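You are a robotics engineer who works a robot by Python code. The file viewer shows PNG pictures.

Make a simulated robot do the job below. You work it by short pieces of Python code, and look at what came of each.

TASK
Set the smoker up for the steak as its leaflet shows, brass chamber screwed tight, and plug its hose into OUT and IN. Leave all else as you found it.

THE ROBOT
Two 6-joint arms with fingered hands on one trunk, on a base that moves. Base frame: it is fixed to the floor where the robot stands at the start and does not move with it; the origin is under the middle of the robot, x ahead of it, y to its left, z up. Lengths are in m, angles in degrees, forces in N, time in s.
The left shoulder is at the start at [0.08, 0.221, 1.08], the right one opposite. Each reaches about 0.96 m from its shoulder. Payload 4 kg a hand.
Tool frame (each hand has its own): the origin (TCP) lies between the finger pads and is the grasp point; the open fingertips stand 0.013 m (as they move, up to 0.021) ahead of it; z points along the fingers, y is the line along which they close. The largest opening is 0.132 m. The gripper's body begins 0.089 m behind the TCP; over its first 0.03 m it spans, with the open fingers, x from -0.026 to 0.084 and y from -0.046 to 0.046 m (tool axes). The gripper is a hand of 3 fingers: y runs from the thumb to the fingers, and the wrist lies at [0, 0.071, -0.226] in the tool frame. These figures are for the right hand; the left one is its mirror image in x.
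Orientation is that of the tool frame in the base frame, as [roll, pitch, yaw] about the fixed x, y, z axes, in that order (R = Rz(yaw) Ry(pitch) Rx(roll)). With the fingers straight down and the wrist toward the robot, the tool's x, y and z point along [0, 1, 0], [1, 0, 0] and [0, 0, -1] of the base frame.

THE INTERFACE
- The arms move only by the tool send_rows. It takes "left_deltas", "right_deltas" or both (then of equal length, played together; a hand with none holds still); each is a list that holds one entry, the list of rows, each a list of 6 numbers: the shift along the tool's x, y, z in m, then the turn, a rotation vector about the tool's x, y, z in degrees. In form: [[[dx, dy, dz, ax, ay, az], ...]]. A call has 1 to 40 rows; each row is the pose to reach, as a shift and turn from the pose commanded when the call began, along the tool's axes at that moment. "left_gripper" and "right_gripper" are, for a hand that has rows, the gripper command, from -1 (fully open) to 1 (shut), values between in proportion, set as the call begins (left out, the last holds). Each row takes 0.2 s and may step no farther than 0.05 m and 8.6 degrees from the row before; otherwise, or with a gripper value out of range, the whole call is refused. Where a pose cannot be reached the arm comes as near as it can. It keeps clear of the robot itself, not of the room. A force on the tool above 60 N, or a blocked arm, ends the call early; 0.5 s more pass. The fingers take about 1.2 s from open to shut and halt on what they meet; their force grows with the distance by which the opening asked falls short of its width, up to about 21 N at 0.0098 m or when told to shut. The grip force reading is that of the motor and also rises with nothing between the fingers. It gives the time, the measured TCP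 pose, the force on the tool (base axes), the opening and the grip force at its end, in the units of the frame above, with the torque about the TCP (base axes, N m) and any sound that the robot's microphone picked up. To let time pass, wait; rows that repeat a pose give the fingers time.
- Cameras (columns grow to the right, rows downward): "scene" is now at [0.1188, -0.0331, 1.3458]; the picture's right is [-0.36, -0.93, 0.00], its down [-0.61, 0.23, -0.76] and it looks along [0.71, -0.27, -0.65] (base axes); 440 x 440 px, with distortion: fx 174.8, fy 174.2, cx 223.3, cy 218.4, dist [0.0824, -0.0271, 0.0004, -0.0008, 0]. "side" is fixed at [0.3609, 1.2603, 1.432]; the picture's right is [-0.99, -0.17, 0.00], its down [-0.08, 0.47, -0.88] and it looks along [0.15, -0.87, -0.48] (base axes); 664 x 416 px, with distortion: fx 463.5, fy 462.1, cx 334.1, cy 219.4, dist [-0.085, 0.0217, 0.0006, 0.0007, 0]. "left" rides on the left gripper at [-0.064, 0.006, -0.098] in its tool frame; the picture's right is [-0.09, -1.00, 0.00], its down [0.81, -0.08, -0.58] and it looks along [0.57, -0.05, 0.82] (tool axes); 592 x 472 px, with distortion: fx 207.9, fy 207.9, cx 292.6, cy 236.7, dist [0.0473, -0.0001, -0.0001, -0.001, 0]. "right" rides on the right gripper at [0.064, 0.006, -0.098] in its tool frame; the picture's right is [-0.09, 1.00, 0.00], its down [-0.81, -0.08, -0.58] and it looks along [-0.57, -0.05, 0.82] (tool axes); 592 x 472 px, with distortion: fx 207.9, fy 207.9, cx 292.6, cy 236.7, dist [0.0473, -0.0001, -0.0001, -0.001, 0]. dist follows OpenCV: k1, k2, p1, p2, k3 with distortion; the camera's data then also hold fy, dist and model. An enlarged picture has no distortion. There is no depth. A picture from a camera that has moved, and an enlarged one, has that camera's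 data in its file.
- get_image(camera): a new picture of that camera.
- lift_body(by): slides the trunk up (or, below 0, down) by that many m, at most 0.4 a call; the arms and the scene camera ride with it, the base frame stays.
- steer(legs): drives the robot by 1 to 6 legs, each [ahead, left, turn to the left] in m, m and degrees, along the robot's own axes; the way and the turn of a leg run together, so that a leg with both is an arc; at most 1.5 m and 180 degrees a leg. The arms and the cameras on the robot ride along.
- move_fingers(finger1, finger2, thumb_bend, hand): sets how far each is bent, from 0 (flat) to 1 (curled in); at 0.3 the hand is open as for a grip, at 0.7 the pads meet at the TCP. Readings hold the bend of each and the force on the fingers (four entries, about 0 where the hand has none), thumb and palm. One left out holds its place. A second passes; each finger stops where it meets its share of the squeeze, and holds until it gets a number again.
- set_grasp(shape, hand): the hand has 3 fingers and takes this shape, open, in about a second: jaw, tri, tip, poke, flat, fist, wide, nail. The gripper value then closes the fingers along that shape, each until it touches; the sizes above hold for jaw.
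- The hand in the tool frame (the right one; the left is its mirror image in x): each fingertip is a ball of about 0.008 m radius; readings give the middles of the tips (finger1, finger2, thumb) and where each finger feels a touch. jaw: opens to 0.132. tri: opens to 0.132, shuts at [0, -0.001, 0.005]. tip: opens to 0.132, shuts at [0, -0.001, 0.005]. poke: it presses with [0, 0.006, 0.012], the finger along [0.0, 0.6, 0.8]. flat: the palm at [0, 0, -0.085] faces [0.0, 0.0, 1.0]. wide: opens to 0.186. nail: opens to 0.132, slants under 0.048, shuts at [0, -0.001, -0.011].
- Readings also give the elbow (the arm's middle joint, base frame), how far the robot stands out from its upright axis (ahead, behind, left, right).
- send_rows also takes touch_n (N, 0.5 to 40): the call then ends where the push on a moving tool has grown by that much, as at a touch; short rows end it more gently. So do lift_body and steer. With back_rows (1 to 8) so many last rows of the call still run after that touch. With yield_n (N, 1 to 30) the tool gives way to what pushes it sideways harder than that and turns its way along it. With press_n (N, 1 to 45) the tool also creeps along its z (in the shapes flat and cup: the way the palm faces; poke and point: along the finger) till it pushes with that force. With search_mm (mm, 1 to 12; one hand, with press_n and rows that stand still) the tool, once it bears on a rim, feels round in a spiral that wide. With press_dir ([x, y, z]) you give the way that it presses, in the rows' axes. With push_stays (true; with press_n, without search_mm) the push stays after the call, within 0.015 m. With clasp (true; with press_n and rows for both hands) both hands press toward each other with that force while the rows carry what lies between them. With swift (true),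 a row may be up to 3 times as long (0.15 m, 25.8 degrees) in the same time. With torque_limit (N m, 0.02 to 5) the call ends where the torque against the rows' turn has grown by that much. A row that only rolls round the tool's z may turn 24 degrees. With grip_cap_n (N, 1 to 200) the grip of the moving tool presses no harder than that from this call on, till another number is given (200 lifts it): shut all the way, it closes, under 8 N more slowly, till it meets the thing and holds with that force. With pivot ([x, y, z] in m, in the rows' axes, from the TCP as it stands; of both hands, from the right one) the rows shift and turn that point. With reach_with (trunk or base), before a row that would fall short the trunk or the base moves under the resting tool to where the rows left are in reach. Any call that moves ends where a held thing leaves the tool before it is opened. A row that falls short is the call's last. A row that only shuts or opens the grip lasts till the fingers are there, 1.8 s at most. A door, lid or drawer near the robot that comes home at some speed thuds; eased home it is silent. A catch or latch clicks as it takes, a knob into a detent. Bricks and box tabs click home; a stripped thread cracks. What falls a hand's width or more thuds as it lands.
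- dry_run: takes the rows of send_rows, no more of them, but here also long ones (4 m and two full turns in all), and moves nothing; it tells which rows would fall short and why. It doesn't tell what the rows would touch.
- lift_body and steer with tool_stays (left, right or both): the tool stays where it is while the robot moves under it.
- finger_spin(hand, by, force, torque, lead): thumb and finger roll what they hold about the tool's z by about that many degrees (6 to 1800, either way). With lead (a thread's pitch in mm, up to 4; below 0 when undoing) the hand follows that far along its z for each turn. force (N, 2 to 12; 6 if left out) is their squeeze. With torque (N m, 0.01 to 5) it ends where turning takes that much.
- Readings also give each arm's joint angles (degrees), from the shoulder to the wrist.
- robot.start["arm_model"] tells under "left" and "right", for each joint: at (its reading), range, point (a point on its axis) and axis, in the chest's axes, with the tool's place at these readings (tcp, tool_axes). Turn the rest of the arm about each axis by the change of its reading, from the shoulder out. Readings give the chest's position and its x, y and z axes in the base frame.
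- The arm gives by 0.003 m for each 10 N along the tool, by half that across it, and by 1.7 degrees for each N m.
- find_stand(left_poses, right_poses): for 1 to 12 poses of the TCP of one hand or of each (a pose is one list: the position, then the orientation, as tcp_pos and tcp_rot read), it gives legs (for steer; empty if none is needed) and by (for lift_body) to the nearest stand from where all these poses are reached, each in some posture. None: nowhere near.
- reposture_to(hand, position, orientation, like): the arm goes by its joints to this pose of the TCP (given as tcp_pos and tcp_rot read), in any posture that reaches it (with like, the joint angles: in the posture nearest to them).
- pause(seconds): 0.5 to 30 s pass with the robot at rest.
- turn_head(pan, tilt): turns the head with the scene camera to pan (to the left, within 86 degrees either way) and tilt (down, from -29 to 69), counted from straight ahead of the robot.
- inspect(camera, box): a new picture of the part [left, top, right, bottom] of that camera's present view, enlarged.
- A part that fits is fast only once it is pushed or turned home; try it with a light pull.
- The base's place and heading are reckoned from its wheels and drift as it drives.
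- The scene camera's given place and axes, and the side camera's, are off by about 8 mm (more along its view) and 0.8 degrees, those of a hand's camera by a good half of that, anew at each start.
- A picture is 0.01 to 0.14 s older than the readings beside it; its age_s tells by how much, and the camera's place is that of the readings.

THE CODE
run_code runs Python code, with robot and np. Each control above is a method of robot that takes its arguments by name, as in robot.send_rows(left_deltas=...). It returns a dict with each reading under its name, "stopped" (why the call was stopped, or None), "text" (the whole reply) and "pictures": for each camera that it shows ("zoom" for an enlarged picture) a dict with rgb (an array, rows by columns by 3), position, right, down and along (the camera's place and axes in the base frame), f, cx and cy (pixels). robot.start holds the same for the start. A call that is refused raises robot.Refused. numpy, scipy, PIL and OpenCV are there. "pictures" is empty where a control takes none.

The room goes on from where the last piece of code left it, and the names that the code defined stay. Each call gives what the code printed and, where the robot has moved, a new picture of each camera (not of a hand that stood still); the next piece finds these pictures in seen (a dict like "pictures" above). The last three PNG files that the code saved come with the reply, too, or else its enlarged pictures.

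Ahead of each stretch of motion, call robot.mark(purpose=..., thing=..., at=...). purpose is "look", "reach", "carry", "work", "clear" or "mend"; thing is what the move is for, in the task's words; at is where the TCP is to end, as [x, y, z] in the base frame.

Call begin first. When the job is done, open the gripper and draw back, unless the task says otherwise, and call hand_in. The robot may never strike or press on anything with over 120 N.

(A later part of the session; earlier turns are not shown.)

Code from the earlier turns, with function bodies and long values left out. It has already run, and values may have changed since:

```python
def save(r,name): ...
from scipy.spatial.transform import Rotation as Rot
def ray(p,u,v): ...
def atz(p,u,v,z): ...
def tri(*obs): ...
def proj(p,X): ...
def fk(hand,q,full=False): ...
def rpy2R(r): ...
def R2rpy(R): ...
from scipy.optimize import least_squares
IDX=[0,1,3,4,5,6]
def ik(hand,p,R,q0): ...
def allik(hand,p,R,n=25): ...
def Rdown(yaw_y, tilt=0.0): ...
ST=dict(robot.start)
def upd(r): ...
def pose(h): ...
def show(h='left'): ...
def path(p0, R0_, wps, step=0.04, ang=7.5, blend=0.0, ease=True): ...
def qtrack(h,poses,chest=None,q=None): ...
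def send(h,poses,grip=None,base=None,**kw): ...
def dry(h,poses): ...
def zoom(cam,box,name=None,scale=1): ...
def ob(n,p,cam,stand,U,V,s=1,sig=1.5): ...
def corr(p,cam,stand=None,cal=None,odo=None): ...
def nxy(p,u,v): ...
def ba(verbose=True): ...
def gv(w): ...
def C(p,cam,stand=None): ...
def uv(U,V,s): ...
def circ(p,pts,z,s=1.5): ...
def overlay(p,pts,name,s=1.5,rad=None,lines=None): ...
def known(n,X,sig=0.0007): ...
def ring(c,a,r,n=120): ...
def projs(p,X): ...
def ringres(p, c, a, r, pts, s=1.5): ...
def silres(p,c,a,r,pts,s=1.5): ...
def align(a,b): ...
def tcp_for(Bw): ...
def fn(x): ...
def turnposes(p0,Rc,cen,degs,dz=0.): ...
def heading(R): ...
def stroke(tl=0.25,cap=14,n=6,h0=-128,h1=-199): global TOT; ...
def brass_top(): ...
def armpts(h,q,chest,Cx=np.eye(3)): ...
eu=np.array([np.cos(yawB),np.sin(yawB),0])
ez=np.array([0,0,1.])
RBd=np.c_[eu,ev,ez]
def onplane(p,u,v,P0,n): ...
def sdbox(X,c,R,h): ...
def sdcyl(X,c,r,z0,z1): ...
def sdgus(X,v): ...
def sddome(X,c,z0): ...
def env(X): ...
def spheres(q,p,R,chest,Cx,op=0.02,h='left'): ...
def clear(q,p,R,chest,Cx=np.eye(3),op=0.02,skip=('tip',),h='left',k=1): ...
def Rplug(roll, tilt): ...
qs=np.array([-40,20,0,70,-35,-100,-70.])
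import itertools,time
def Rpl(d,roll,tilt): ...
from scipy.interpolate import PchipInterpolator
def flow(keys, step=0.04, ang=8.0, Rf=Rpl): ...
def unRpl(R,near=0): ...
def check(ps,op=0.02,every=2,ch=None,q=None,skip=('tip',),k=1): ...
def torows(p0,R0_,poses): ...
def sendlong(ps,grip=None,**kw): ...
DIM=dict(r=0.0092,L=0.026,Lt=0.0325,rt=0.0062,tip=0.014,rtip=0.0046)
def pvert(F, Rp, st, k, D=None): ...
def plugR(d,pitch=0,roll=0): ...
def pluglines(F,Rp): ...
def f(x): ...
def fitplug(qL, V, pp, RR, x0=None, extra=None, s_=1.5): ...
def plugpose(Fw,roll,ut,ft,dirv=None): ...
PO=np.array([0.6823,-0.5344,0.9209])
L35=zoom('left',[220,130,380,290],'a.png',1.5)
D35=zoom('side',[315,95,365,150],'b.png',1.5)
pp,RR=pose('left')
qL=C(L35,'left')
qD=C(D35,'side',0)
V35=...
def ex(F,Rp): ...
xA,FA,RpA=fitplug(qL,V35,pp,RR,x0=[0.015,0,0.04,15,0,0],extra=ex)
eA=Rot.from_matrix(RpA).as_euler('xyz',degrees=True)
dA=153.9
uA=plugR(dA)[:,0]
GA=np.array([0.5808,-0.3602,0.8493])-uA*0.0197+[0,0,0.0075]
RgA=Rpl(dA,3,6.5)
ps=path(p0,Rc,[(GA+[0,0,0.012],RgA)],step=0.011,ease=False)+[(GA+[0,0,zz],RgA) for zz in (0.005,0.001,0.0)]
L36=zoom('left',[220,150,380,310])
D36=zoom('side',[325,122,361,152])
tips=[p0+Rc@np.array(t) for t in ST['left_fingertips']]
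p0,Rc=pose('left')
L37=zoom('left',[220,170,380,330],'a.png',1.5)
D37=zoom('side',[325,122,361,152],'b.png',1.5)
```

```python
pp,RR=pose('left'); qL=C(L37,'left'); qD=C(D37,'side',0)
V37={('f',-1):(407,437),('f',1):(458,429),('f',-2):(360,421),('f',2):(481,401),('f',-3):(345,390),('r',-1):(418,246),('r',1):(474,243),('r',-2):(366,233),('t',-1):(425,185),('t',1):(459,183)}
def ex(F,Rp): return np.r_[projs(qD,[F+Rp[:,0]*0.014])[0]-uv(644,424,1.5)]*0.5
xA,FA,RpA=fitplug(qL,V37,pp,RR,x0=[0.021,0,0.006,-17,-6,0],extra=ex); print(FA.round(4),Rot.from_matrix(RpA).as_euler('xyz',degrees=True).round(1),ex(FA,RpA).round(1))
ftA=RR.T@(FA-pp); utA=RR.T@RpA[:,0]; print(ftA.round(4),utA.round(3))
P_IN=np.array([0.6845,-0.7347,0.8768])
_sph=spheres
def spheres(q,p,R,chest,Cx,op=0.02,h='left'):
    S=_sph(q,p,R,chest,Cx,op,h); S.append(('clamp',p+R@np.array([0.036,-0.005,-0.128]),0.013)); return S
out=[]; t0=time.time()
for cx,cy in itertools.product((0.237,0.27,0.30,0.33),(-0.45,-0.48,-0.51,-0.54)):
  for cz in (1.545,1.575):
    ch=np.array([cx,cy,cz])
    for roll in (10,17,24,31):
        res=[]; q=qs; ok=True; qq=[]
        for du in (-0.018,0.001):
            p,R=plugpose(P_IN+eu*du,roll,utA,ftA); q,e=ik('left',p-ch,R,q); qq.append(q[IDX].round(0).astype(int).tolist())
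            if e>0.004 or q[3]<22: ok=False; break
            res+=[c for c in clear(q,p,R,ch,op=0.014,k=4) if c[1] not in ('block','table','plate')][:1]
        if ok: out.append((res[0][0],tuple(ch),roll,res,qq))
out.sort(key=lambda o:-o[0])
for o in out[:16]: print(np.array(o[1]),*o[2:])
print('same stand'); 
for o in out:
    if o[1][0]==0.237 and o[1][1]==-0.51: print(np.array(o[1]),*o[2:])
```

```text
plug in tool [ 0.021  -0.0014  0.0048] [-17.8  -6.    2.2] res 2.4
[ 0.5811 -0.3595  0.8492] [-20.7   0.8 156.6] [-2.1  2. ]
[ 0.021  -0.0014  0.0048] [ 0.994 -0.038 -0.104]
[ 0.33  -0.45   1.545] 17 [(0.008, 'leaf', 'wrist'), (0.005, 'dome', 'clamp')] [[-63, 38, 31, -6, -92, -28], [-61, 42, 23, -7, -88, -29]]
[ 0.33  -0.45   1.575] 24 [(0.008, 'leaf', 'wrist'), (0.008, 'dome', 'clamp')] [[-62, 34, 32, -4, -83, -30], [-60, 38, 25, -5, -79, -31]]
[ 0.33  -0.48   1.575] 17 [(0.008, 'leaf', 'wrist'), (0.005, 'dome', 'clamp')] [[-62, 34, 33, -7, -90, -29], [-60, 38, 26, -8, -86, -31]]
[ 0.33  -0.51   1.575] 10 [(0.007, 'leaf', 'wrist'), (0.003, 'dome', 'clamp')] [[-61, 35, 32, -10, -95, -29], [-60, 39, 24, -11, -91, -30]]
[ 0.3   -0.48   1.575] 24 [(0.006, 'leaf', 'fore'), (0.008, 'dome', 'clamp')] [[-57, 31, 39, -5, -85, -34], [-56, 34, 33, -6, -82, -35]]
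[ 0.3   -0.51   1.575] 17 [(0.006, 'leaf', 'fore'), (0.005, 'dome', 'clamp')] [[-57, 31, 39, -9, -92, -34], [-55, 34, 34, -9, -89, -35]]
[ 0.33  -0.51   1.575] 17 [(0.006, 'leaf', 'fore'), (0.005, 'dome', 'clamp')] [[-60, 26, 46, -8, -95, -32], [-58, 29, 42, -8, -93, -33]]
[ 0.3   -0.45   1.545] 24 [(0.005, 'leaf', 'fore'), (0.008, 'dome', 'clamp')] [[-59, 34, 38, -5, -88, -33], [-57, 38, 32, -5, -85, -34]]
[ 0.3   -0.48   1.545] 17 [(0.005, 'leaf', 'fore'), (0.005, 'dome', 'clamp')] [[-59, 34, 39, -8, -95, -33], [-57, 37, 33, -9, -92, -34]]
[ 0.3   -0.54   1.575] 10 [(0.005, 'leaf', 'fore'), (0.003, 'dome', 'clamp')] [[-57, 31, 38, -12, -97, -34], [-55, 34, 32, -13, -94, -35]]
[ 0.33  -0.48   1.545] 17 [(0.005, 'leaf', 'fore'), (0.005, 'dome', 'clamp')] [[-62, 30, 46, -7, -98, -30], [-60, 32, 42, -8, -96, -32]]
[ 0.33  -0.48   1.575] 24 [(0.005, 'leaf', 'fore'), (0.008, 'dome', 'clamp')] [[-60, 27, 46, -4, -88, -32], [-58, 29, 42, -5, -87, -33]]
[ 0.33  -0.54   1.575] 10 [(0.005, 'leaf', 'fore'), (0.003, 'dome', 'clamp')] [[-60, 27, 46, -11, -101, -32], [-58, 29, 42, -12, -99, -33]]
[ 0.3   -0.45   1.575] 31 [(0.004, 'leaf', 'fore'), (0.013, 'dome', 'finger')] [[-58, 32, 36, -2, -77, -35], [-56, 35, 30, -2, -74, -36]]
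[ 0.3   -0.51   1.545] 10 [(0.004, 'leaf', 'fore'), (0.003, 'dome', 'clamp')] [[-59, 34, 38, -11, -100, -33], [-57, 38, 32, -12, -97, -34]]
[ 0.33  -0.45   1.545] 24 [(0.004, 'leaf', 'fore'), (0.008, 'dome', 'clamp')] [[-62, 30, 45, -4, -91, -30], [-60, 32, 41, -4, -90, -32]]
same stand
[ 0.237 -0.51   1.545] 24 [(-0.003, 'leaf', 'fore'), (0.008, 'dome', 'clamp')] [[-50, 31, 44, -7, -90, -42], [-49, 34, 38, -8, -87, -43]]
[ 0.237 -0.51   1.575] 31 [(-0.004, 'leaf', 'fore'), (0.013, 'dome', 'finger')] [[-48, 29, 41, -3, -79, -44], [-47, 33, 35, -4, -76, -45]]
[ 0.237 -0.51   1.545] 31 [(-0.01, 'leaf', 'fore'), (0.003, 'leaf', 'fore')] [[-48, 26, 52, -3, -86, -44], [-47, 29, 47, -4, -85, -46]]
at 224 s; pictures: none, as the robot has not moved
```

```python
D37f=seen['side']; print('column front',onplane(C(D37f,'side',0),463,160,np.array([0,-0.44,0]),np.array([0,1.,0])).round(3),onplane(C(D37f,'side',0),469,62,np.array([0,-0.44,0]),np.array([0,1.,0])).round(3),ST['robot x, y, heading'])
def fastarm(p,R,ch):
    Sx=ch+np.array([0.078+0.0016,0.2207-0.0006,0]); W=p+R@np.array([0,0.071,-0.226]); d=W-Sx; D=np.linalg.norm(d); a,b=0.377,0.3441
    hz=np.array([d[0],d[1],0]); hz/=np.linalg.norm(hz); el=np.arctan2(d[2],np.hypot(d[0],d[1])); al=np.arccos(np.clip((a*a+D*D-b*b)/(2*a*D),-1,1))
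    E=Sx+a*(np.cos(el-al)*hz+np.sin(el-al)*ez); f=W-E; pf=np.arctan2(f[2],f@hz)+np.radians(6.3); fa=np.cos(pf)*hz+np.sin(pf)*ez
    j=R@np.array([0,-0.643,0.766]); a6=np.cross(fa,j); a6/=np.linalg.norm(a6)
    return W,E,fa,a6,np.cross(hz,ez),np.degrees(np.arccos(fa@j)),D
TS=[(n,np.array(v),r_) for n,v,r_ in [('j7',(0,0.071-0.643*.045,-0.226+0.766*.045),0.038),('j7',(0,0.071-0.643*.085,-0.226+0.766*.085),0.033),('palm',(0,-0.015,-0.125),0.036),('palm',(0,0.018,-0.115),0.034),('cam',(-0.072,0.006,-0.108),0.018),('cam',(-0.05,0,-0.13),0.014),('cam',(-0.062,0.003,-0.138),0.008),('clamp',(0.036,-0.005,-0.128),0.013)]]
def toolsph(op,plug):
    S=list(TS); e=op/2
    for x_,sg in ((-0.012,1),(0.012,1),(0,-1)):
        for y_,z_,r_ in ((e+0.008,0.005,0.009),(e+0.02,-0.01,0.010),(e*.7+0.036,-0.035,0.013),(e*.3+0.036,-0.065,0.013)): S.append(('finger',np.array([x_,sg*y_,z_]),r_))
    if plug: S+=[('plug',ftA+utA*0.010,0.005),('plug',ftA-utA*0.008,0.009)]
    return S
def allsph(p,R,ch,TSx):
    W,E,fa,a6,a4,j6,D=fastarm(p,R,ch)
    S=[('wrist',W+a6*k,0.044) for k in (-0.018,0.018)]+[('fore',W-fa*k,r_) for k,r_ in ((0.06,0.046),(0.11,0.036),(0.15,0.035),(0.19,0.04),(0.23,0.045),(0.28,0.053))]+[('elbow',E,0.07)]+[(n,p+R@v,r_) for n,v,r_ in TSx]
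    return S,j6,D
def env2(X):
    e=env(X); e['plugB']=sdbox(X,PO-eu*0.018,RBd,np.array([0.018,0.009,0.009])); return e
def pathclear(ps,ch,TSx):
    A=[allsph(p,R,ch,TSx) for p,R in ps]; X=np.array([s[1] for a in A for s in a[0]]); rr_=np.array([s[2] for s in A[0][0]]); e=env2(X)
    Dm=np.array([v.reshape(len(ps),-1)-rr_ for v in e.values()])
    return Dm,np.array([a[1] for a in A]),np.array([a[2] for a in A]),list(e.keys()),[s[0] for s in A[0][0]]
def report(ps,ch,TSx,every=1):
    Dm,j6,D,en,sn=pathclear(ps,ch,TSx)
    for i,(p,R) in enumerate(ps):
        if i%every and i!=len(ps)-1: continue
        m=Dm[:,i,:].min(1); o=np.argsort(m)[:3]
        print(i,((p-P_IN)@RBd).round(3),unRpl(R,0).round(0),'j6',round(j6[i]),'D',round(D[i],3),[(en[k],sn[Dm[k,i].argmin()],round(float(m[k]),3)) for k in o])
CH=np.array([0.32,-0.47,1.575]); TSx=toolsph(0.014,True)
pE,RE=plugpose(P_IN-eu*0.021,24,utA,ftA); aE=unRpl(RE,0); print(pE,aE)
def W_(u,v,h,d,ro,ti): return [*(P_IN+RBd@np.array([u,v,h])),d,ro,ti]
start=np.array([-0.035,0.30,0.14,5,38,6.]); end=np.r_[(pE-P_IN)@RBd,aE]
X0=np.array([[-0.025,0.20,0.16,3,34,6],[-0.005,0.11,0.14,3,30,8],[0.0,0.075,0.085,3,26,10],[-0.022,0.045,0.04,2,24,10]])
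sc=np.array([.01,.01,.01,3,3,3])
def build(x,n=5):
    K=np.vstack([start,x.reshape(-1,6)*sc,end]); f=PchipInterpolator(np.arange(len(K)),K); V=f(np.linspace(0,len(K)-1,n*(len(K)-1)+1))
    return K,[(np.array(W_(*v)[:3]),Rpl(*v[3:])) for v in V]
def cost(x):
    K,ps=build(x,4); Dm,j6,D,_,_=pathclear(ps,CH,TSx); m=Dm.min(2)
    Ks=K/sc
    return np.r_[(np.maximum(0,0.022-m)*400).ravel(),np.maximum(0,j6-110)*0.8,np.maximum(0,D-0.712)*600,0.12*np.diff(Ks,axis=0).ravel(),0.12*np.diff(Ks,2,axis=0).ravel()]
t0=time.time(); s=least_squares(cost,(X0/sc).ravel(),max_nfev=25,diff_step=1e-3); print(time.time()-t0,s.cost)
KIN,psx=build(s.x,4); print(KIN.round(3)); report(psx,CH,TSx)
```

```text
column front [ 0.141 -0.44   0.78 ] [ 0.169 -0.44   1.145] [0.2299, -0.5102, -0.6]
[ 0.64299842 -0.73428356  0.88339669] [ 0.10322234 24.09539089  4.99027785]
4.921686887741089 51.73564130942502
[[-3.5000e-02  3.0000e-01  1.4000e-01  5.0000e+00  3.8000e+01  6.0000e+00]
 [-2.4000e-02  1.8500e-01  1.6200e-01 -1.7340e+00  4.1042e+01  7.1160e+00]
 [-1.0000e-02  9.7000e-02  1.4500e-01 -6.1090e+00  3.7874e+01  1.3253e+01]
 [-2.6000e-02  6.0000e-02  8.5000e-02 -4.5720e+00  3.0883e+01  2.2019e+01]
 [-7.0000e-02  3.8000e-02  4.1000e-02 -1.8020e+00  2.6687e+01  2.8287e+01]
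 [-4.1000e-02  2.0000e-03  7.0000e-03  1.0300e-01  2.4095e+01  4.9900e+00]]
0 [-0.035  0.3    0.14 ] [ 5. 38.  6.] j6 107 D 0.434 [('smoker', 'finger', 0.063), ('brass', 'finger', 0.08), ('leaf', 'finger', 0.098)]
1 [-0.033  0.269  0.149] [ 3. 39.  6.] j6 108 D 0.44 [('smoker', 'plug', 0.046), ('brass', 'plug', 0.058), ('leaf', 'finger', 0.072)]
2 [-0.03   0.239  0.156] [ 1. 40.  6.] j6 109 D 0.449 [('brass', 'plug', 0.035), ('smoker', 'plug', 0.04), ('leaf', 'finger', 0.05)]
3 [-0.027  0.211  0.16 ] [-0. 41.  7.] j6 109 D 0.461 [('brass', 'plug', 0.022), ('leaf', 'finger', 0.039), ('smoker', 'plug', 0.043)]
4 [-0.024  0.185  0.162] [-2. 41.  7.] j6 110 D 0.476 [('brass', 'plug', 0.024), ('leaf', 'finger', 0.04), ('smoker', 'finger', 0.044)]
5 [-0.02  0.16  0.16] [-3. 41.  8.] j6 110 D 0.496 [('brass', 'finger', 0.029), ('leaf', 'cam', 0.036), ('smoker', 'finger', 0.04)]
6 [-0.016  0.135  0.157] [-5. 40. 10.] j6 110 D 0.52 [('brass', 'finger', 0.022), ('leaf', 'cam', 0.022), ('smoker', 'finger', 0.036)]
7 [-0.012  0.113  0.151] [-6. 39. 11.] j6 110 D 0.545 [('leaf', 'cam', 0.022), ('brass', 'finger', 0.022), ('smoker', 'finger', 0.034)]
8 [-0.01   0.097  0.145] [-6. 38. 13.] j6 110 D 0.567 [('brass', 'finger', 0.024), ('leaf', 'cam', 0.025), ('smoker', 'finger', 0.033)]
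9 [-0.012  0.085  0.135] [-6. 36. 15.] j6 110 D 0.587 [('leaf', 'cam', 0.025), ('brass', 'finger', 0.029), ('smoker', 'finger', 0.033)]
10 [-0.015  0.076  0.118] [-6. 34. 18.] j6 108 D 0.61 [('leaf', 'cam', 0.025), ('brass', 'palm', 0.029), ('smoker', 'finger', 0.033)]
11 [-0.021  0.068  0.1  ] [-5. 33. 20.] j6 107 D 0.632 [('brass', 'palm', 0.024), ('leaf', 'cam', 0.027), ('dome', 'plug', 0.03)]
12 [-0.026  0.06   0.085] [-5. 31. 22.] j6 105 D 0.652 [('brass', 'palm', 0.025), ('leaf', 'cam', 0.031), ('dome', 'plug', 0.032)]
13 [-0.037  0.054  0.073] [-4. 30. 24.] j6 104 D 0.666 [('leaf', 'cam', 0.031), ('brass', 'palm', 0.031), ('block', 'plug', 0.035)]
14 [-0.051  0.049  0.061] [-3. 29. 26.] j6 102 D 0.677 [('leaf', 'cam', 0.026), ('block', 'plug', 0.031), ('dome', 'clamp', 0.038)]
15 [-0.064  0.044  0.051] [-2. 28. 28.] j6 101 D 0.687 [('leaf', 'cam', 0.022), ('dome', 'clamp', 0.032), ('gus', 'finger', 0.034)]
16 [-0.07   0.038  0.041] [-2. 27. 28.] j6 98 D 0.698 [('leaf', 'cam', 0.022), ('dome', 'clamp', 0.026), ('gus', 'finger', 0.028)]
17 [-0.068  0.03   0.031] [-1. 26. 26.] j6 95 D 0.704 [('dome', 'clamp', 0.022), ('leaf', 'cam', 0.024), ('gus', 'finger', 0.03)]
18 [-0.064  0.022  0.022] [-1. 25. 21.] j6 92 D 0.703 [('dome', 'clamp', 0.022), ('leaf', 'cam', 0.022), ('gus', 'cam', 0.03)]
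19 [-0.055  0.012  0.014] [-0. 25. 14.] j6 90 D 0.699 [('block', 'plug', 0.021), ('leaf', 'fore', 0.021), ('dome', 'clamp', 0.024)]
20 [-0.041  0.002  0.007] [ 0. 24.  5.] j6 86 D 0.698 [('leaf', 'fore', 0.004), ('block', 'plug', 0.006), ('table', 'finger', 0.019)]
at 224 s; pictures: none, as the robot has not moved
```

```python
np.set_printoptions(suppress=True,linewidth=200)
for cx,cy in itertools.product((0.32,0.35,0.38),(-0.43,-0.46,-0.49)):
    ch=np.array([cx,cy,1.575]); row=[]
    for roll in (20,26):
        pss=[plugpose(P_IN+eu*du,roll,utA,ftA) for du in (-0.018,0.0)]
        Dm,j6,D,en,sn=pathclear(pss,ch,TSx); i=en.index('leaf'); k=en.index('dome'); fo=[n for n,s_ in enumerate(sn) if s_=='fore']
        row.append((roll,'wrist',round(float(Dm[i,0,:2].min()),4),'fore',round(float(Dm[i,0,fo].min()),4),'dome',round(float(Dm[k,1].min()),4),'D',D.round(3).tolist(),'j6',int(j6[0])))
    print(cx,cy,row)
```

```text
0.32 -0.43 [(20, 'wrist', 0.0079, 'fore', 0.0189, 'dome', 0.0064, 'D', [0.737, 0.743], 'j6', 77), (26, 'wrist', 0.0077, 'fore', 0.0159, 'dome', 0.0104, 'D', [0.721, 0.727], 'j6', 72)]
0.32 -0.46 [(20, 'wrist', 0.0081, 'fore', 0.0136, 'dome', 0.0064, 'D', [0.716, 0.723], 'j6', 83), (26, 'wrist', 0.0079, 'fore', 0.0064, 'dome', 0.0104, 'D', [0.701, 0.707], 'j6', 83)]
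0.32 -0.49 [(20, 'wrist', 0.0083, 'fore', 0.0067, 'dome', 0.0064, 'D', [0.696, 0.703], 'j6', 90), (26, 'wrist', 0.0081, 'fore', 0.0021, 'dome', 0.0104, 'D', [0.681, 0.688], 'j6', 87)]
0.35 -0.43 [(20, 'wrist', 0.0077, 'fore', 0.021, 'dome', 0.0064, 'D', [0.727, 0.732], 'j6', 77), (26, 'wrist', 0.0074, 'fore', 0.0117, 'dome', 0.0104, 'D', [0.71, 0.716], 'j6', 80)]
0.35 -0.46 [(20, 'wrist', 0.0079, 'fore', 0.0117, 'dome', 0.0064, 'D', [0.706, 0.711], 'j6', 88), (26, 'wrist', 0.0076, 'fore', 0.0066, 'dome', 0.0104, 'D', [0.69, 0.696], 'j6', 86)]
0.35 -0.49 [(20, 'wrist', 0.008, 'fore', 0.007, 'dome', 0.0064, 'D', [0.685, 0.691], 'j6', 93), (26, 'wrist', 0.0078, 'fore', 0.003, 'dome', 0.0104, 'D', [0.67, 0.676], 'j6', 89)]
0.38 -0.43 [(20, 'wrist', 0.0076, 'fore', 0.0186, 'dome', 0.0064, 'D', [0.717, 0.722], 'j6', 83), (26, 'wrist', 0.0072, 'fore', 0.0116, 'dome', 0.0104, 'D', [0.701, 0.706], 'j6', 84)]
0.38 -0.46 [(20, 'wrist', 0.0077, 'fore', 0.0119, 'dome', 0.0064, 'D', [0.696, 0.701], 'j6', 91), (26, 'wrist', 0.0073, 'fore', 0.0077, 'dome', 0.0104, 'D', [0.68, 0.685], 'j6', 88)]
0.38 -0.49 [(20, 'wrist', 0.0078, 'fore', 0.0081, 'dome', 0.0064, 'D', [0.676, 0.681], 'j6', 95), (26, 'wrist', 0.0075, 'fore', 0.0047, 'dome', 0.0104, 'D', [0.66, 0.666], 'j6', 91)]
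at 224 s; pictures: none, as the robot has not moved
```

```python
robot.mark(purpose='carry',thing='hose plug to IN',at=[0.662,-0.733,0.883])
p0,Rc=pose('left'); a0=unRpl(Rc,154); sW=W_(-0.035,0.30,0.125,5,40,6)
ps=flow([[*p0,*a0],[p0[0]+0.002,p0[1]-0.002,0.895,a0[0]-6,10,6.5],[0.618,-0.385,0.945,95,38,6],[0.632,-0.41,0.98,45,44,6],sW],ang=7.5,step=0.025)
print(len(ps)); q=check(ps,op=0.014,every=3); rr=dry('left',ps)
if 'every row' in rr['text']:
    r=sendlong(ps,grip=1.0,grip_cap_n=20); print(ST['left_fingertips'],ST['left_finger forces'])
    L38=zoom('left',[220,170,380,330],'a.png',1.5); D38=zoom('side',[300,70,380,150],'b.png',1.5)
```

```text
23
0 [ 0.6   -0.368  0.869] [ -4 -12  91  34 -89  61] 0.0 [(0.02, 'table', 'finger')]
3 [ 0.605 -0.373  0.914] [-14 -15 103  21 -93  59] 0.0 [(0.059, 'table', 'finger')]
6 [ 0.611 -0.378  0.93 ] [-20 -19 107  11 -92  45] 0.0 [(0.069, 'table', 'finger')]
9 [ 0.617 -0.384  0.943] [-20 -22 110   5 -88  23] 0.0 [(0.078, 'leaf', 'cam')]
12 [ 0.624 -0.394  0.96 ] [-14 -23 113   5 -88  -5] 0.0 [(0.094, 'table', 'finger')]
15 [ 0.63  -0.405  0.975] [ -7 -20 113   6 -91 -33] 0.0 [(0.085, 'smoker', 'finger')]
18 [ 0.634 -0.419  0.988] [ -5 -14 110   5 -98 -57] 0.0 [(0.078, 'smoker', 'finger')]
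21 [ 0.636 -0.434  1.   ] [  -8   -7  107    2 -104  -76] 0.0 [(0.065, 'smoker', 'finger')]
22 [ 0.636 -0.437  1.002] [  -9   -6  106    1 -104  -79] 0.0 [(0.063, 'smoker', 'finger')]
worst (0.02, 'table', 'finger')
every row is in reach
left fingertips at the last pose, as now bent (base frame): [[0.624, -0.448, 1.006], [0.648, -0.45, 1.006], [0.634, -0.427, 0.991]]
t 227.3 stop stopped in row 17 (left hand): the held thing left the tool; the commanded pose is now the measured one | left p [0.6276, -0.401, 0.971] r [136.4, 4.6, 55.7] F [-0.8, 0.2, 0.5] T [0.02, 0.02, 0.03] open 0.0 grip 6.6 q [-8.9, -22.1, 0.0, 113.5, 5.6, -90.0, -24.8]
[[-0.0113, 0.0042, 0.0049], [0.0116, 0.0038, 0.0048], [0.0, -0.0093, 0.0041]] [0.0, 0.0, 0.0, 0.0, 0.0, 0.1]
at 227 s; pictures: scene, left, side, a.png, b.png
```

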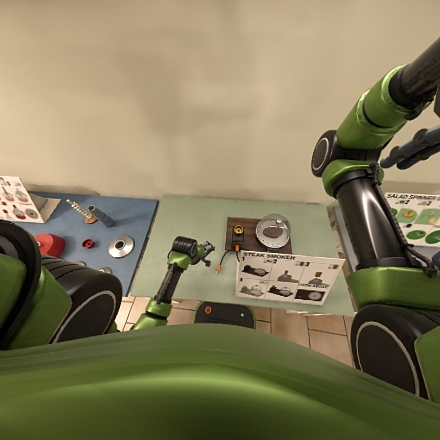

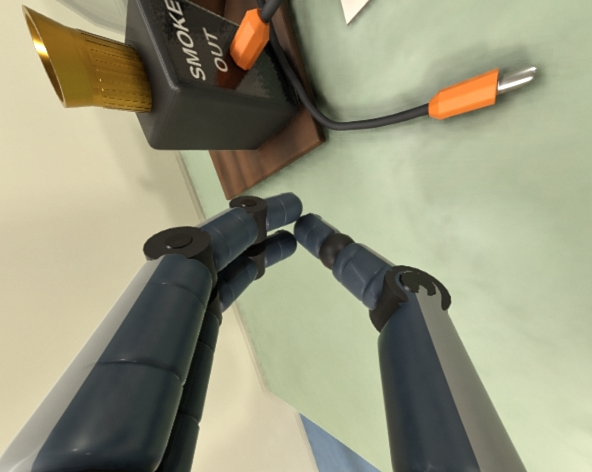

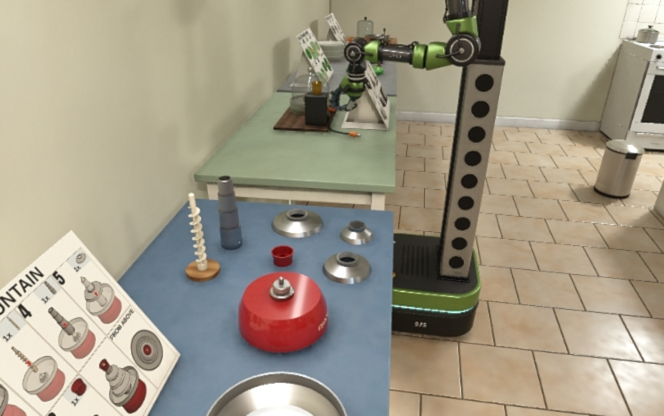

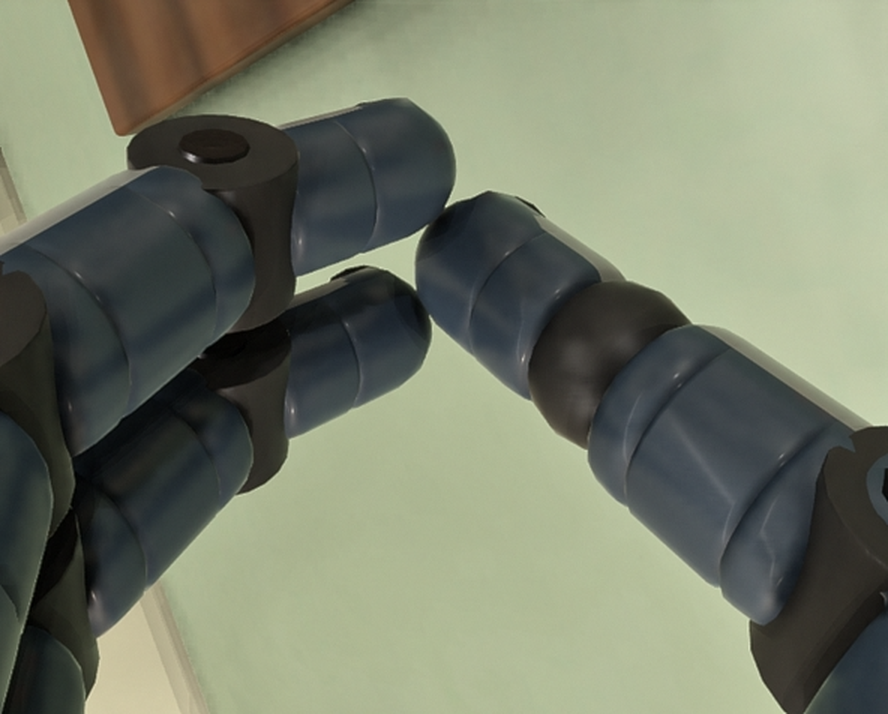

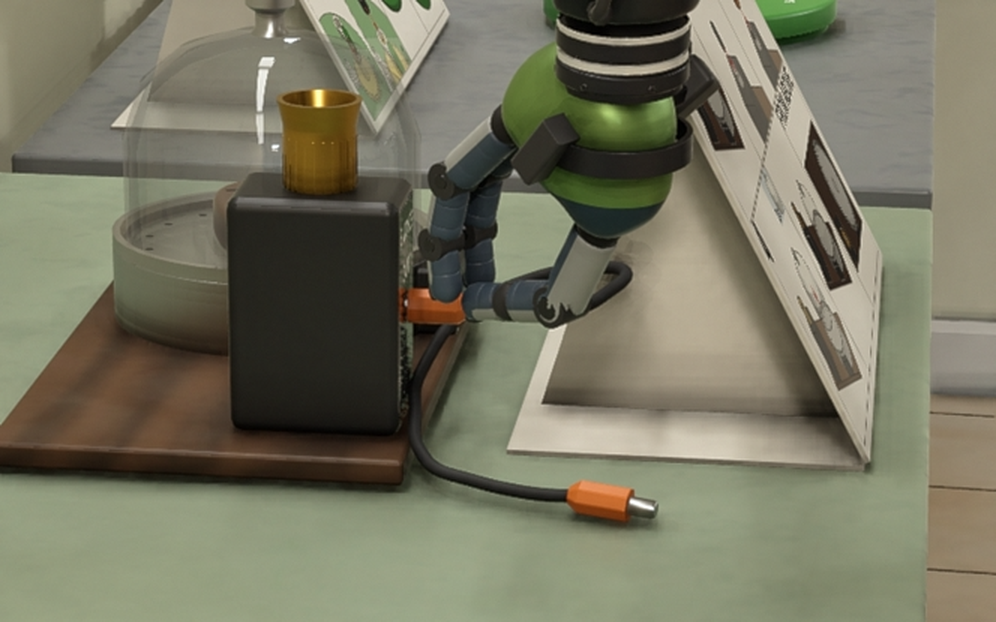

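```python
print(r.get('heard'))
L39f=seen['left']
L39=zoom('left',[410,40,550,150],'a.png',1.5); L39b=zoom('left',[200,0,360,140],'b.png',1.5); S39=zoom('scene',[195,215,265,285],'c.png',2); D39=zoom('side',[320,95,370,145])
```

```text
thud
at 227 s; pictures: a.png, b.png, c.png
```

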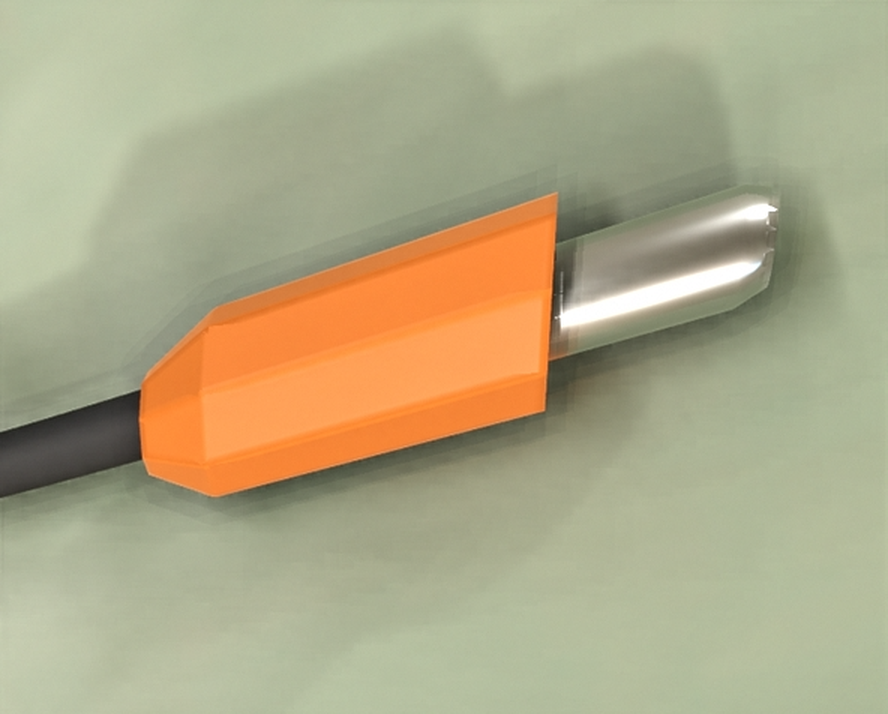

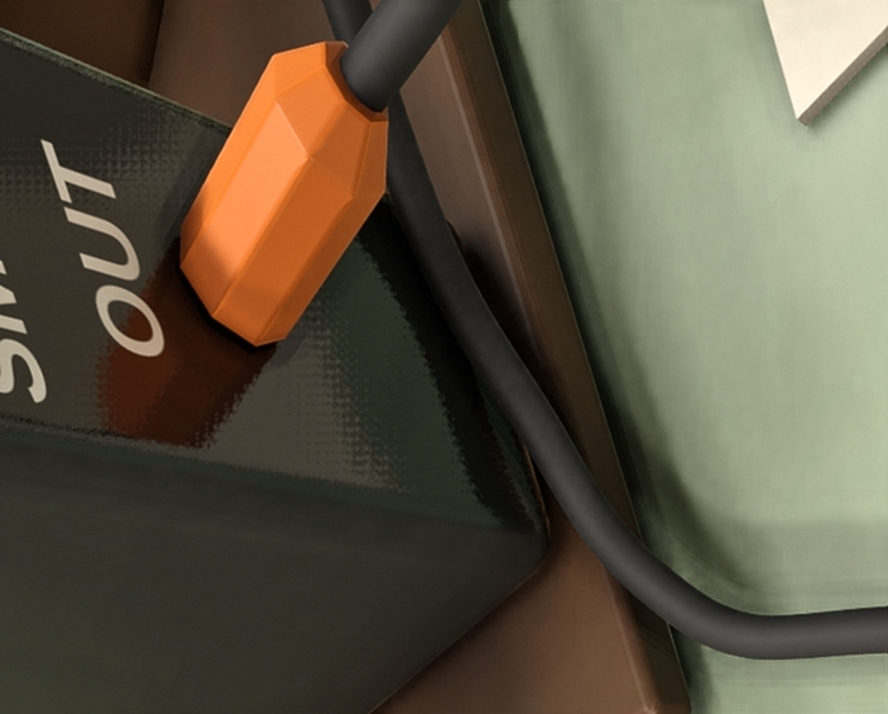

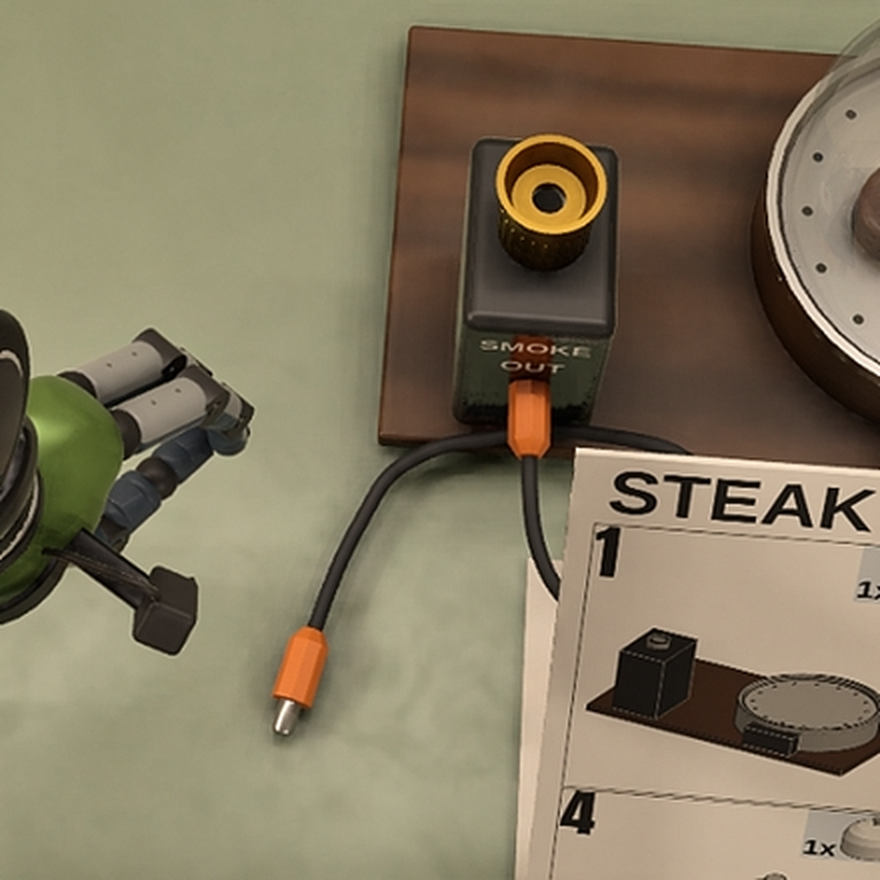

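```python
qL=C(L39,'left'); qS=C(S39,'scene'); qD=C(D39,'side',0)
V39={('f',3):(557,193),('f',2):(555,213),('f',1):(551,288),('f',-1):(547,372),('f',-2):(545,411),('r',3):(213,310),('r',2):(209,325),('r',1):(204,388),('r',-1):(206,463),('r',-2):(217,496),('t',2):(141,388),('t',1):(140,425),('t',-1):(143,458)}
def f(x):
    F=x[:3]; Rp=plugR(x[3],x[4],x[5])
    return np.r_[np.concatenate([projs(qL,[pvert(F,Rp,*k)])[0]-uv(*w,1.5) for k,w in V39.items()]),(projs(qS,[F+Rp[:,0]*0.014])[0]-uv(281,733,2))*2,(x[2]-0.849)/0.0005]
s=least_squares(f,[0.55,-0.44,0.849,168,0,0],x_scale=[.001]*3+[1]*3); print(s.x.round(4),s.fun.round(1)); FA=s.x[:3]; dA=s.x[3]; RpA=plugR(*s.x[3:])
overlay(qL,[],'a.png',1.5,lines=pluglines(FA,RpA)); overlay(qD,[],'b.png',1.5,lines=pluglines(FA,RpA))
```

```text
[  0.5509  -0.4478   0.8472 169.8517   1.5627  22.6709] [ 2.7  1.8  1.5  0.1  0.2 -0.6 -0.1 -1.7  1.2 -1.2  4.2  0.4 -1.1  2.5 -1.6  3.8 -0.1  0.4  0.  -0.3 -2.4 -2.7 -3.9 -2.9 -3.7  1.5  0.5  4.4 -3.6]
at 227 s; pictures: a.png, b.png
```

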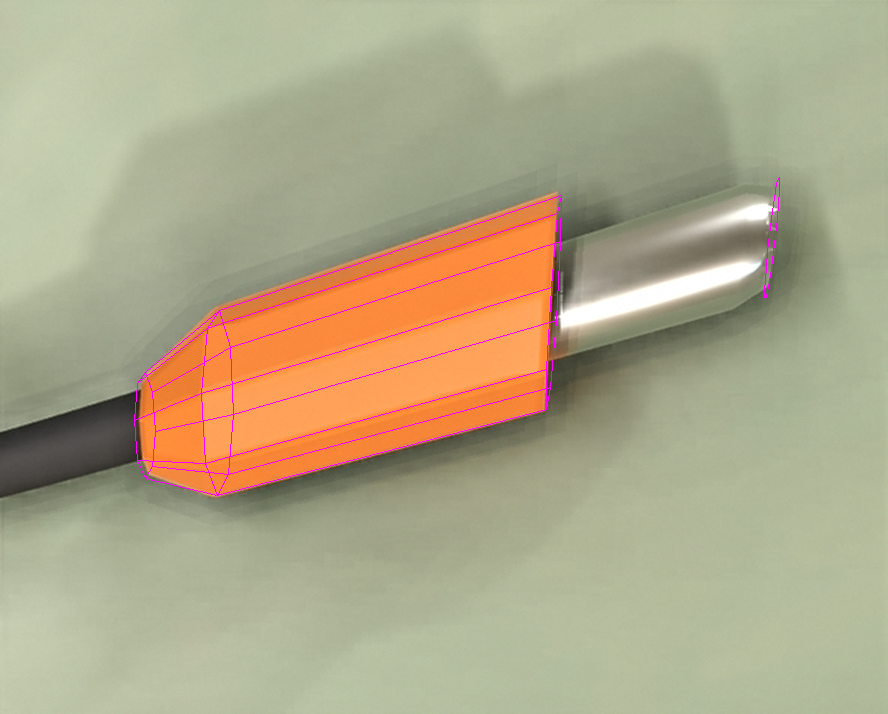

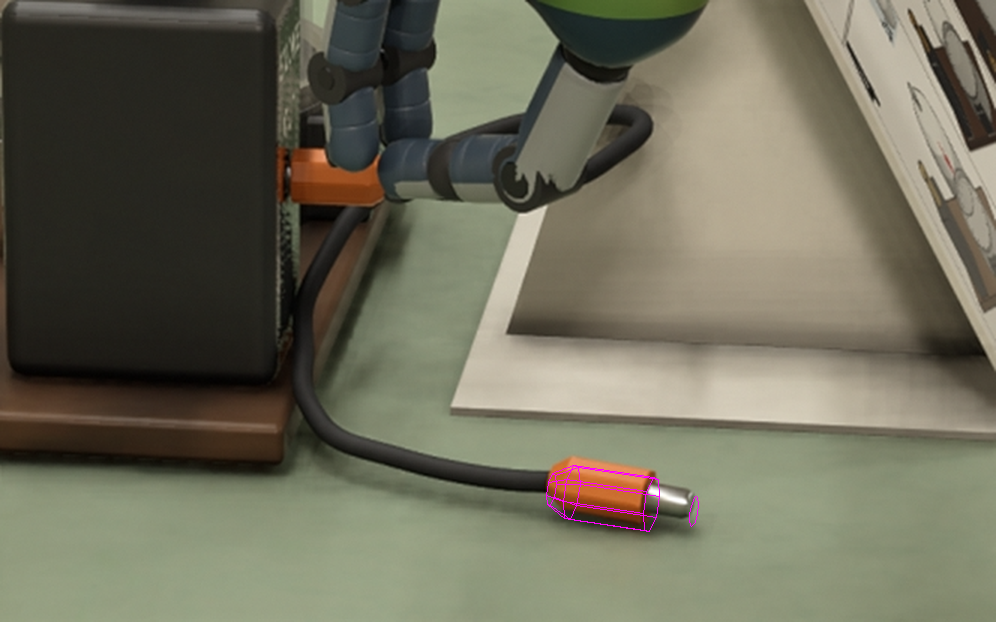

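```python
uA=plugR(dA)[:,0]; GA=np.array([0.5515,-0.4475,0.849])-uA*0.0187+[0,0,0.0068]
robot.mark(purpose='mend',thing='hose plug for IN that slipped',at=[float(x) for x in GA])
p0,Rc=pose('left'); a0=unRpl(Rc,55)
ps=flow([[*p0,*a0],[0.605,-0.40,0.95,110,34,4],[0.575,-0.435,0.915,158,12,2.5],[GA[0],GA[1],0.886,dA,4,2.5]],ang=8,step=0.03)
print(len(ps)); q=check(ps,op=0.03,every=3); check([(GA,Rpl(dA,4,2.5))],q=q,k=3); rr=dry('left',ps+[(GA,Rpl(dA,4,2.5))])
if 'every row' in rr['text']:
    r=send('left',ps,grip=gv(0.03)); print(ST['left_fingertips'])
    L40=zoom('left',[220,130,380,290],'a.png',1.5); D40=zoom('side',[335,112,375,148],'b.png',1.5)
```

```text
17
0 [ 0.626 -0.401  0.97 ] [-10 -22 114   5 -90 -20] 0.0 [(0.085, 'smoker', 'finger')]
3 [ 0.617 -0.4    0.962] [-21 -23 114   4 -90  13] 0.0 [(0.074, 'leaf', 'cam')]
6 [ 0.607 -0.4    0.952] [-27 -20 111   6 -92  42] 0.0 [(0.052, 'leaf', 'cam')]
9 [ 0.594 -0.406  0.941] [-29 -17 108  12 -94  65] 0.0 [(0.052, 'leaf', 'cam')]
12 [ 0.581 -0.424  0.926] [-26 -14 104  22 -90  83] 0.0 [(0.047, 'leaf', 'palm')]
15 [ 0.571 -0.446  0.895] [-23 -14  98  34 -77  93] 0.0 [(0.041, 'leaf', 'palm')]
16 [ 0.57  -0.451  0.886] [-22 -15  96  36 -74  94] 0.0 [(0.038, 'table', 'finger')]
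worst (0.038, 'table', 'finger')
0 [ 0.57  -0.451  0.856] [-22 -13  90  37 -70  90] 0.0 [(0.008, 'table', 'finger'), (0.041, 'smoker', 'cam'), (0.048, 'leaf', 'palm')]
worst (0.008, 'table', 'finger')
every row is in reach
left fingertips at the last pose, as now bent (base frame): [[0.583, -0.448, 0.852], [0.559, -0.443, 0.851], [0.568, -0.459, 0.851]]
t 231.2 stop None | left p [0.5688, -0.4501, 0.8861] r [175.6, 2.6, 169.8] F [0.2, -0.1, -0.1] T [0.0, -0.02, -0.02] open 0.0303 grip 0.0 q [-22.5, -14.9, 0.0, 96.9, 35.5, -74.0, 94.3]
[[-0.0128, 0.0239, 0.0044], [0.0114, 0.0234, 0.005], [-0.0004, -0.0237, 0.0042]]
at 231 s; pictures: scene, left, side, a.png, b.png
```

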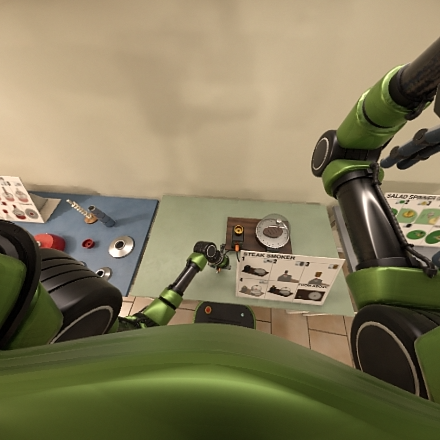

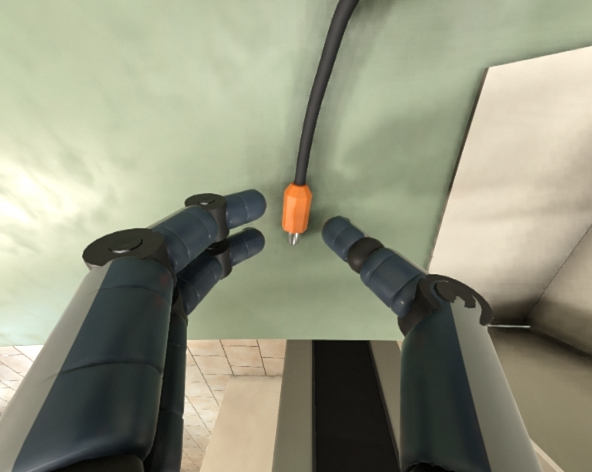

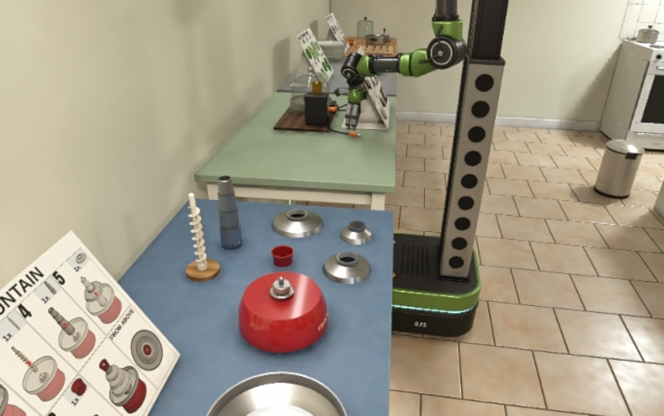

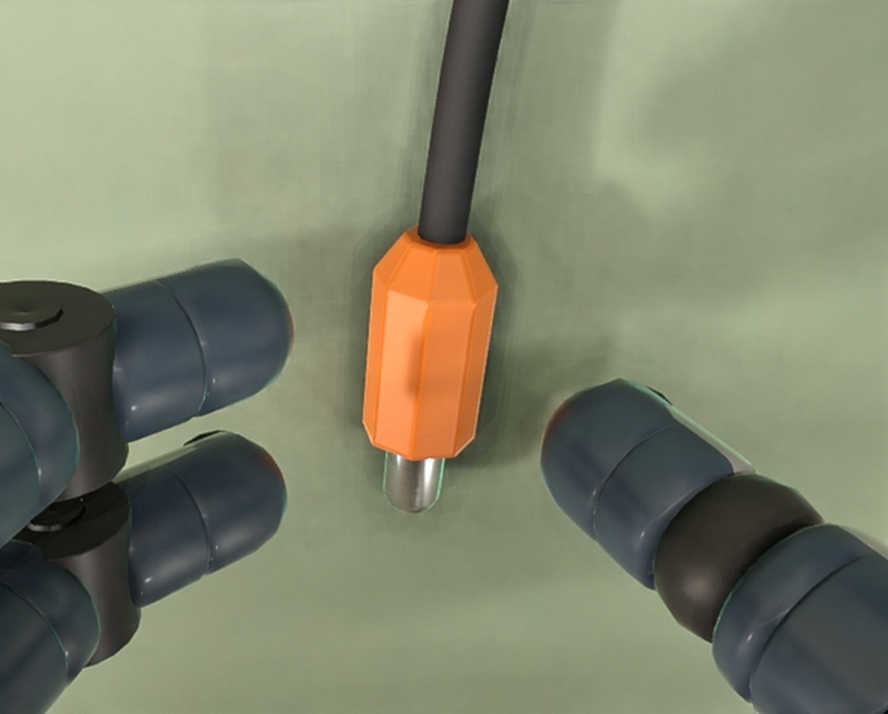

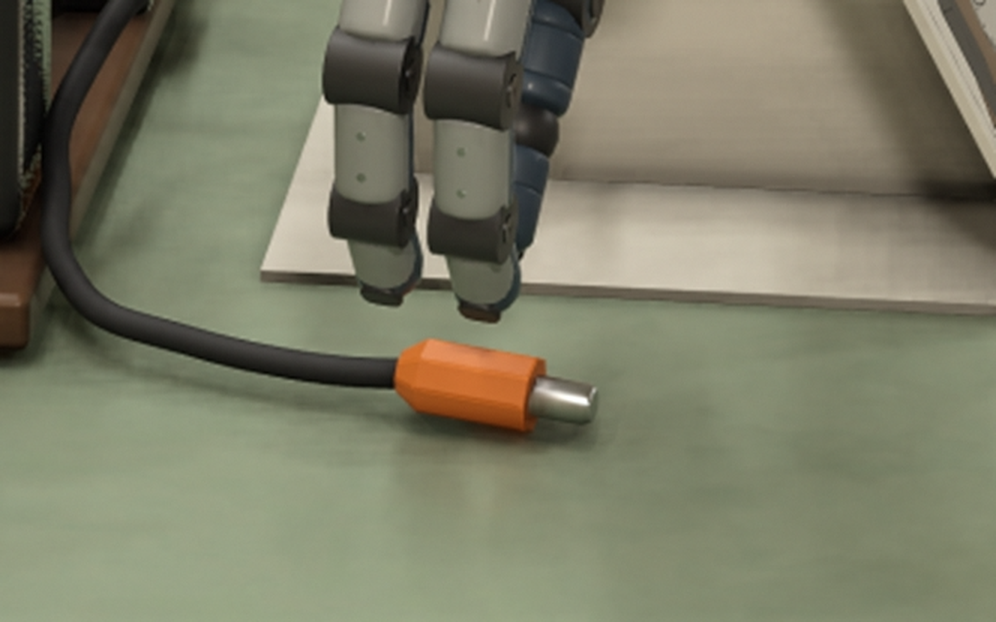

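```python
pp,RR=pose('left'); qL=C(L40,'left'); qD=C(D40,'side',0)
V40={('f',-1):(413,460),('f',1):(456,457),('f',-2):(374,447),('f',2):(475,438),('f',-3):(363,424),('r',-1):(430,299),('r',1):(476,301),('r',-2):(388,289),('r',2):(497,289),('r',-3):(373,273),('t',-1):(438,247),('t',1):(464,248)}
def ex(F,Rp): return np.r_[projs(qD,[F+Rp[:,0]*0.014])[0]-uv(592,403,1.5),projs(qD,[F-Rp[:,0]*DIM['Lt']])[0]-uv(399,373,1.5)]*0.7
xA,FA,RpA=fitplug(qL,V40,pp,RR,x0=[0.02,0,0.036,-18,-2,0],extra=ex); eA=Rot.from_matrix(RpA).as_euler('xyz',degrees=True); print(FA.round(4),eA.round(1),ex(FA,RpA).round(1))
dA=eA[2]; uA=plugR(dA)[:,0]; GA=np.r_[FA[:2],0.8492]-uA*0.0186+[0,0,0.0062]; RgA=Rpl(dA+1.5,5,2); print(GA)
ps=path(pp,RR,[(GA+[0,0,0.010],RgA)],step=0.011,ease=False)+[(GA+[0,0,zz],RgA) for zz in (0.004,0.001,0.0)]
r=send('left',ps,grip=gv(0.025))
p0,Rc=pose('left'); print('err',(GA-p0).round(4), 'along',(GA-p0)@uA, ST['left_finger forces'])
L41=zoom('left',[220,170,380,330],'a.png',1.5); D41=zoom('side',[338,118,370,146],'b.png',1.5); print(np.round([p0+Rc@np.array(t) for t in ST['left_fingertips']],4))
```

```text
plug in tool [ 0.0182 -0.0032  0.0359] [-16.9   0.1   0.4] res 2.7
[ 0.5524 -0.4476  0.8493] [-21.3   2.7 170.2] [ 0.4  2.2 -1.9  0.7]
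[ 0.5707407 -0.4507158  0.8554   ]
t 232.4 stop None | left p [0.571, -0.451, 0.8569] r [175.3, 1.7, 171.5] F [-0.6, -0.6, 2.1] T [-0.04, 0.04, -0.02] open 0.0239 grip 0.0 q [-22.5, -12.9, 0.0, 90.1, 36.1, -69.9, 93.3]
err [-0.0003  0.0003 -0.0015] along 0.0003038304003829881 [0.1, 0.1, 0.0, 0.1, 2.1, 0.0]
[[ 0.5855 -0.4329  0.8527]
 [ 0.5625 -0.429   0.8526]
 [ 0.5677 -0.4717  0.8515]]
at 232 s; pictures: scene, left, side, a.png, b.png
```

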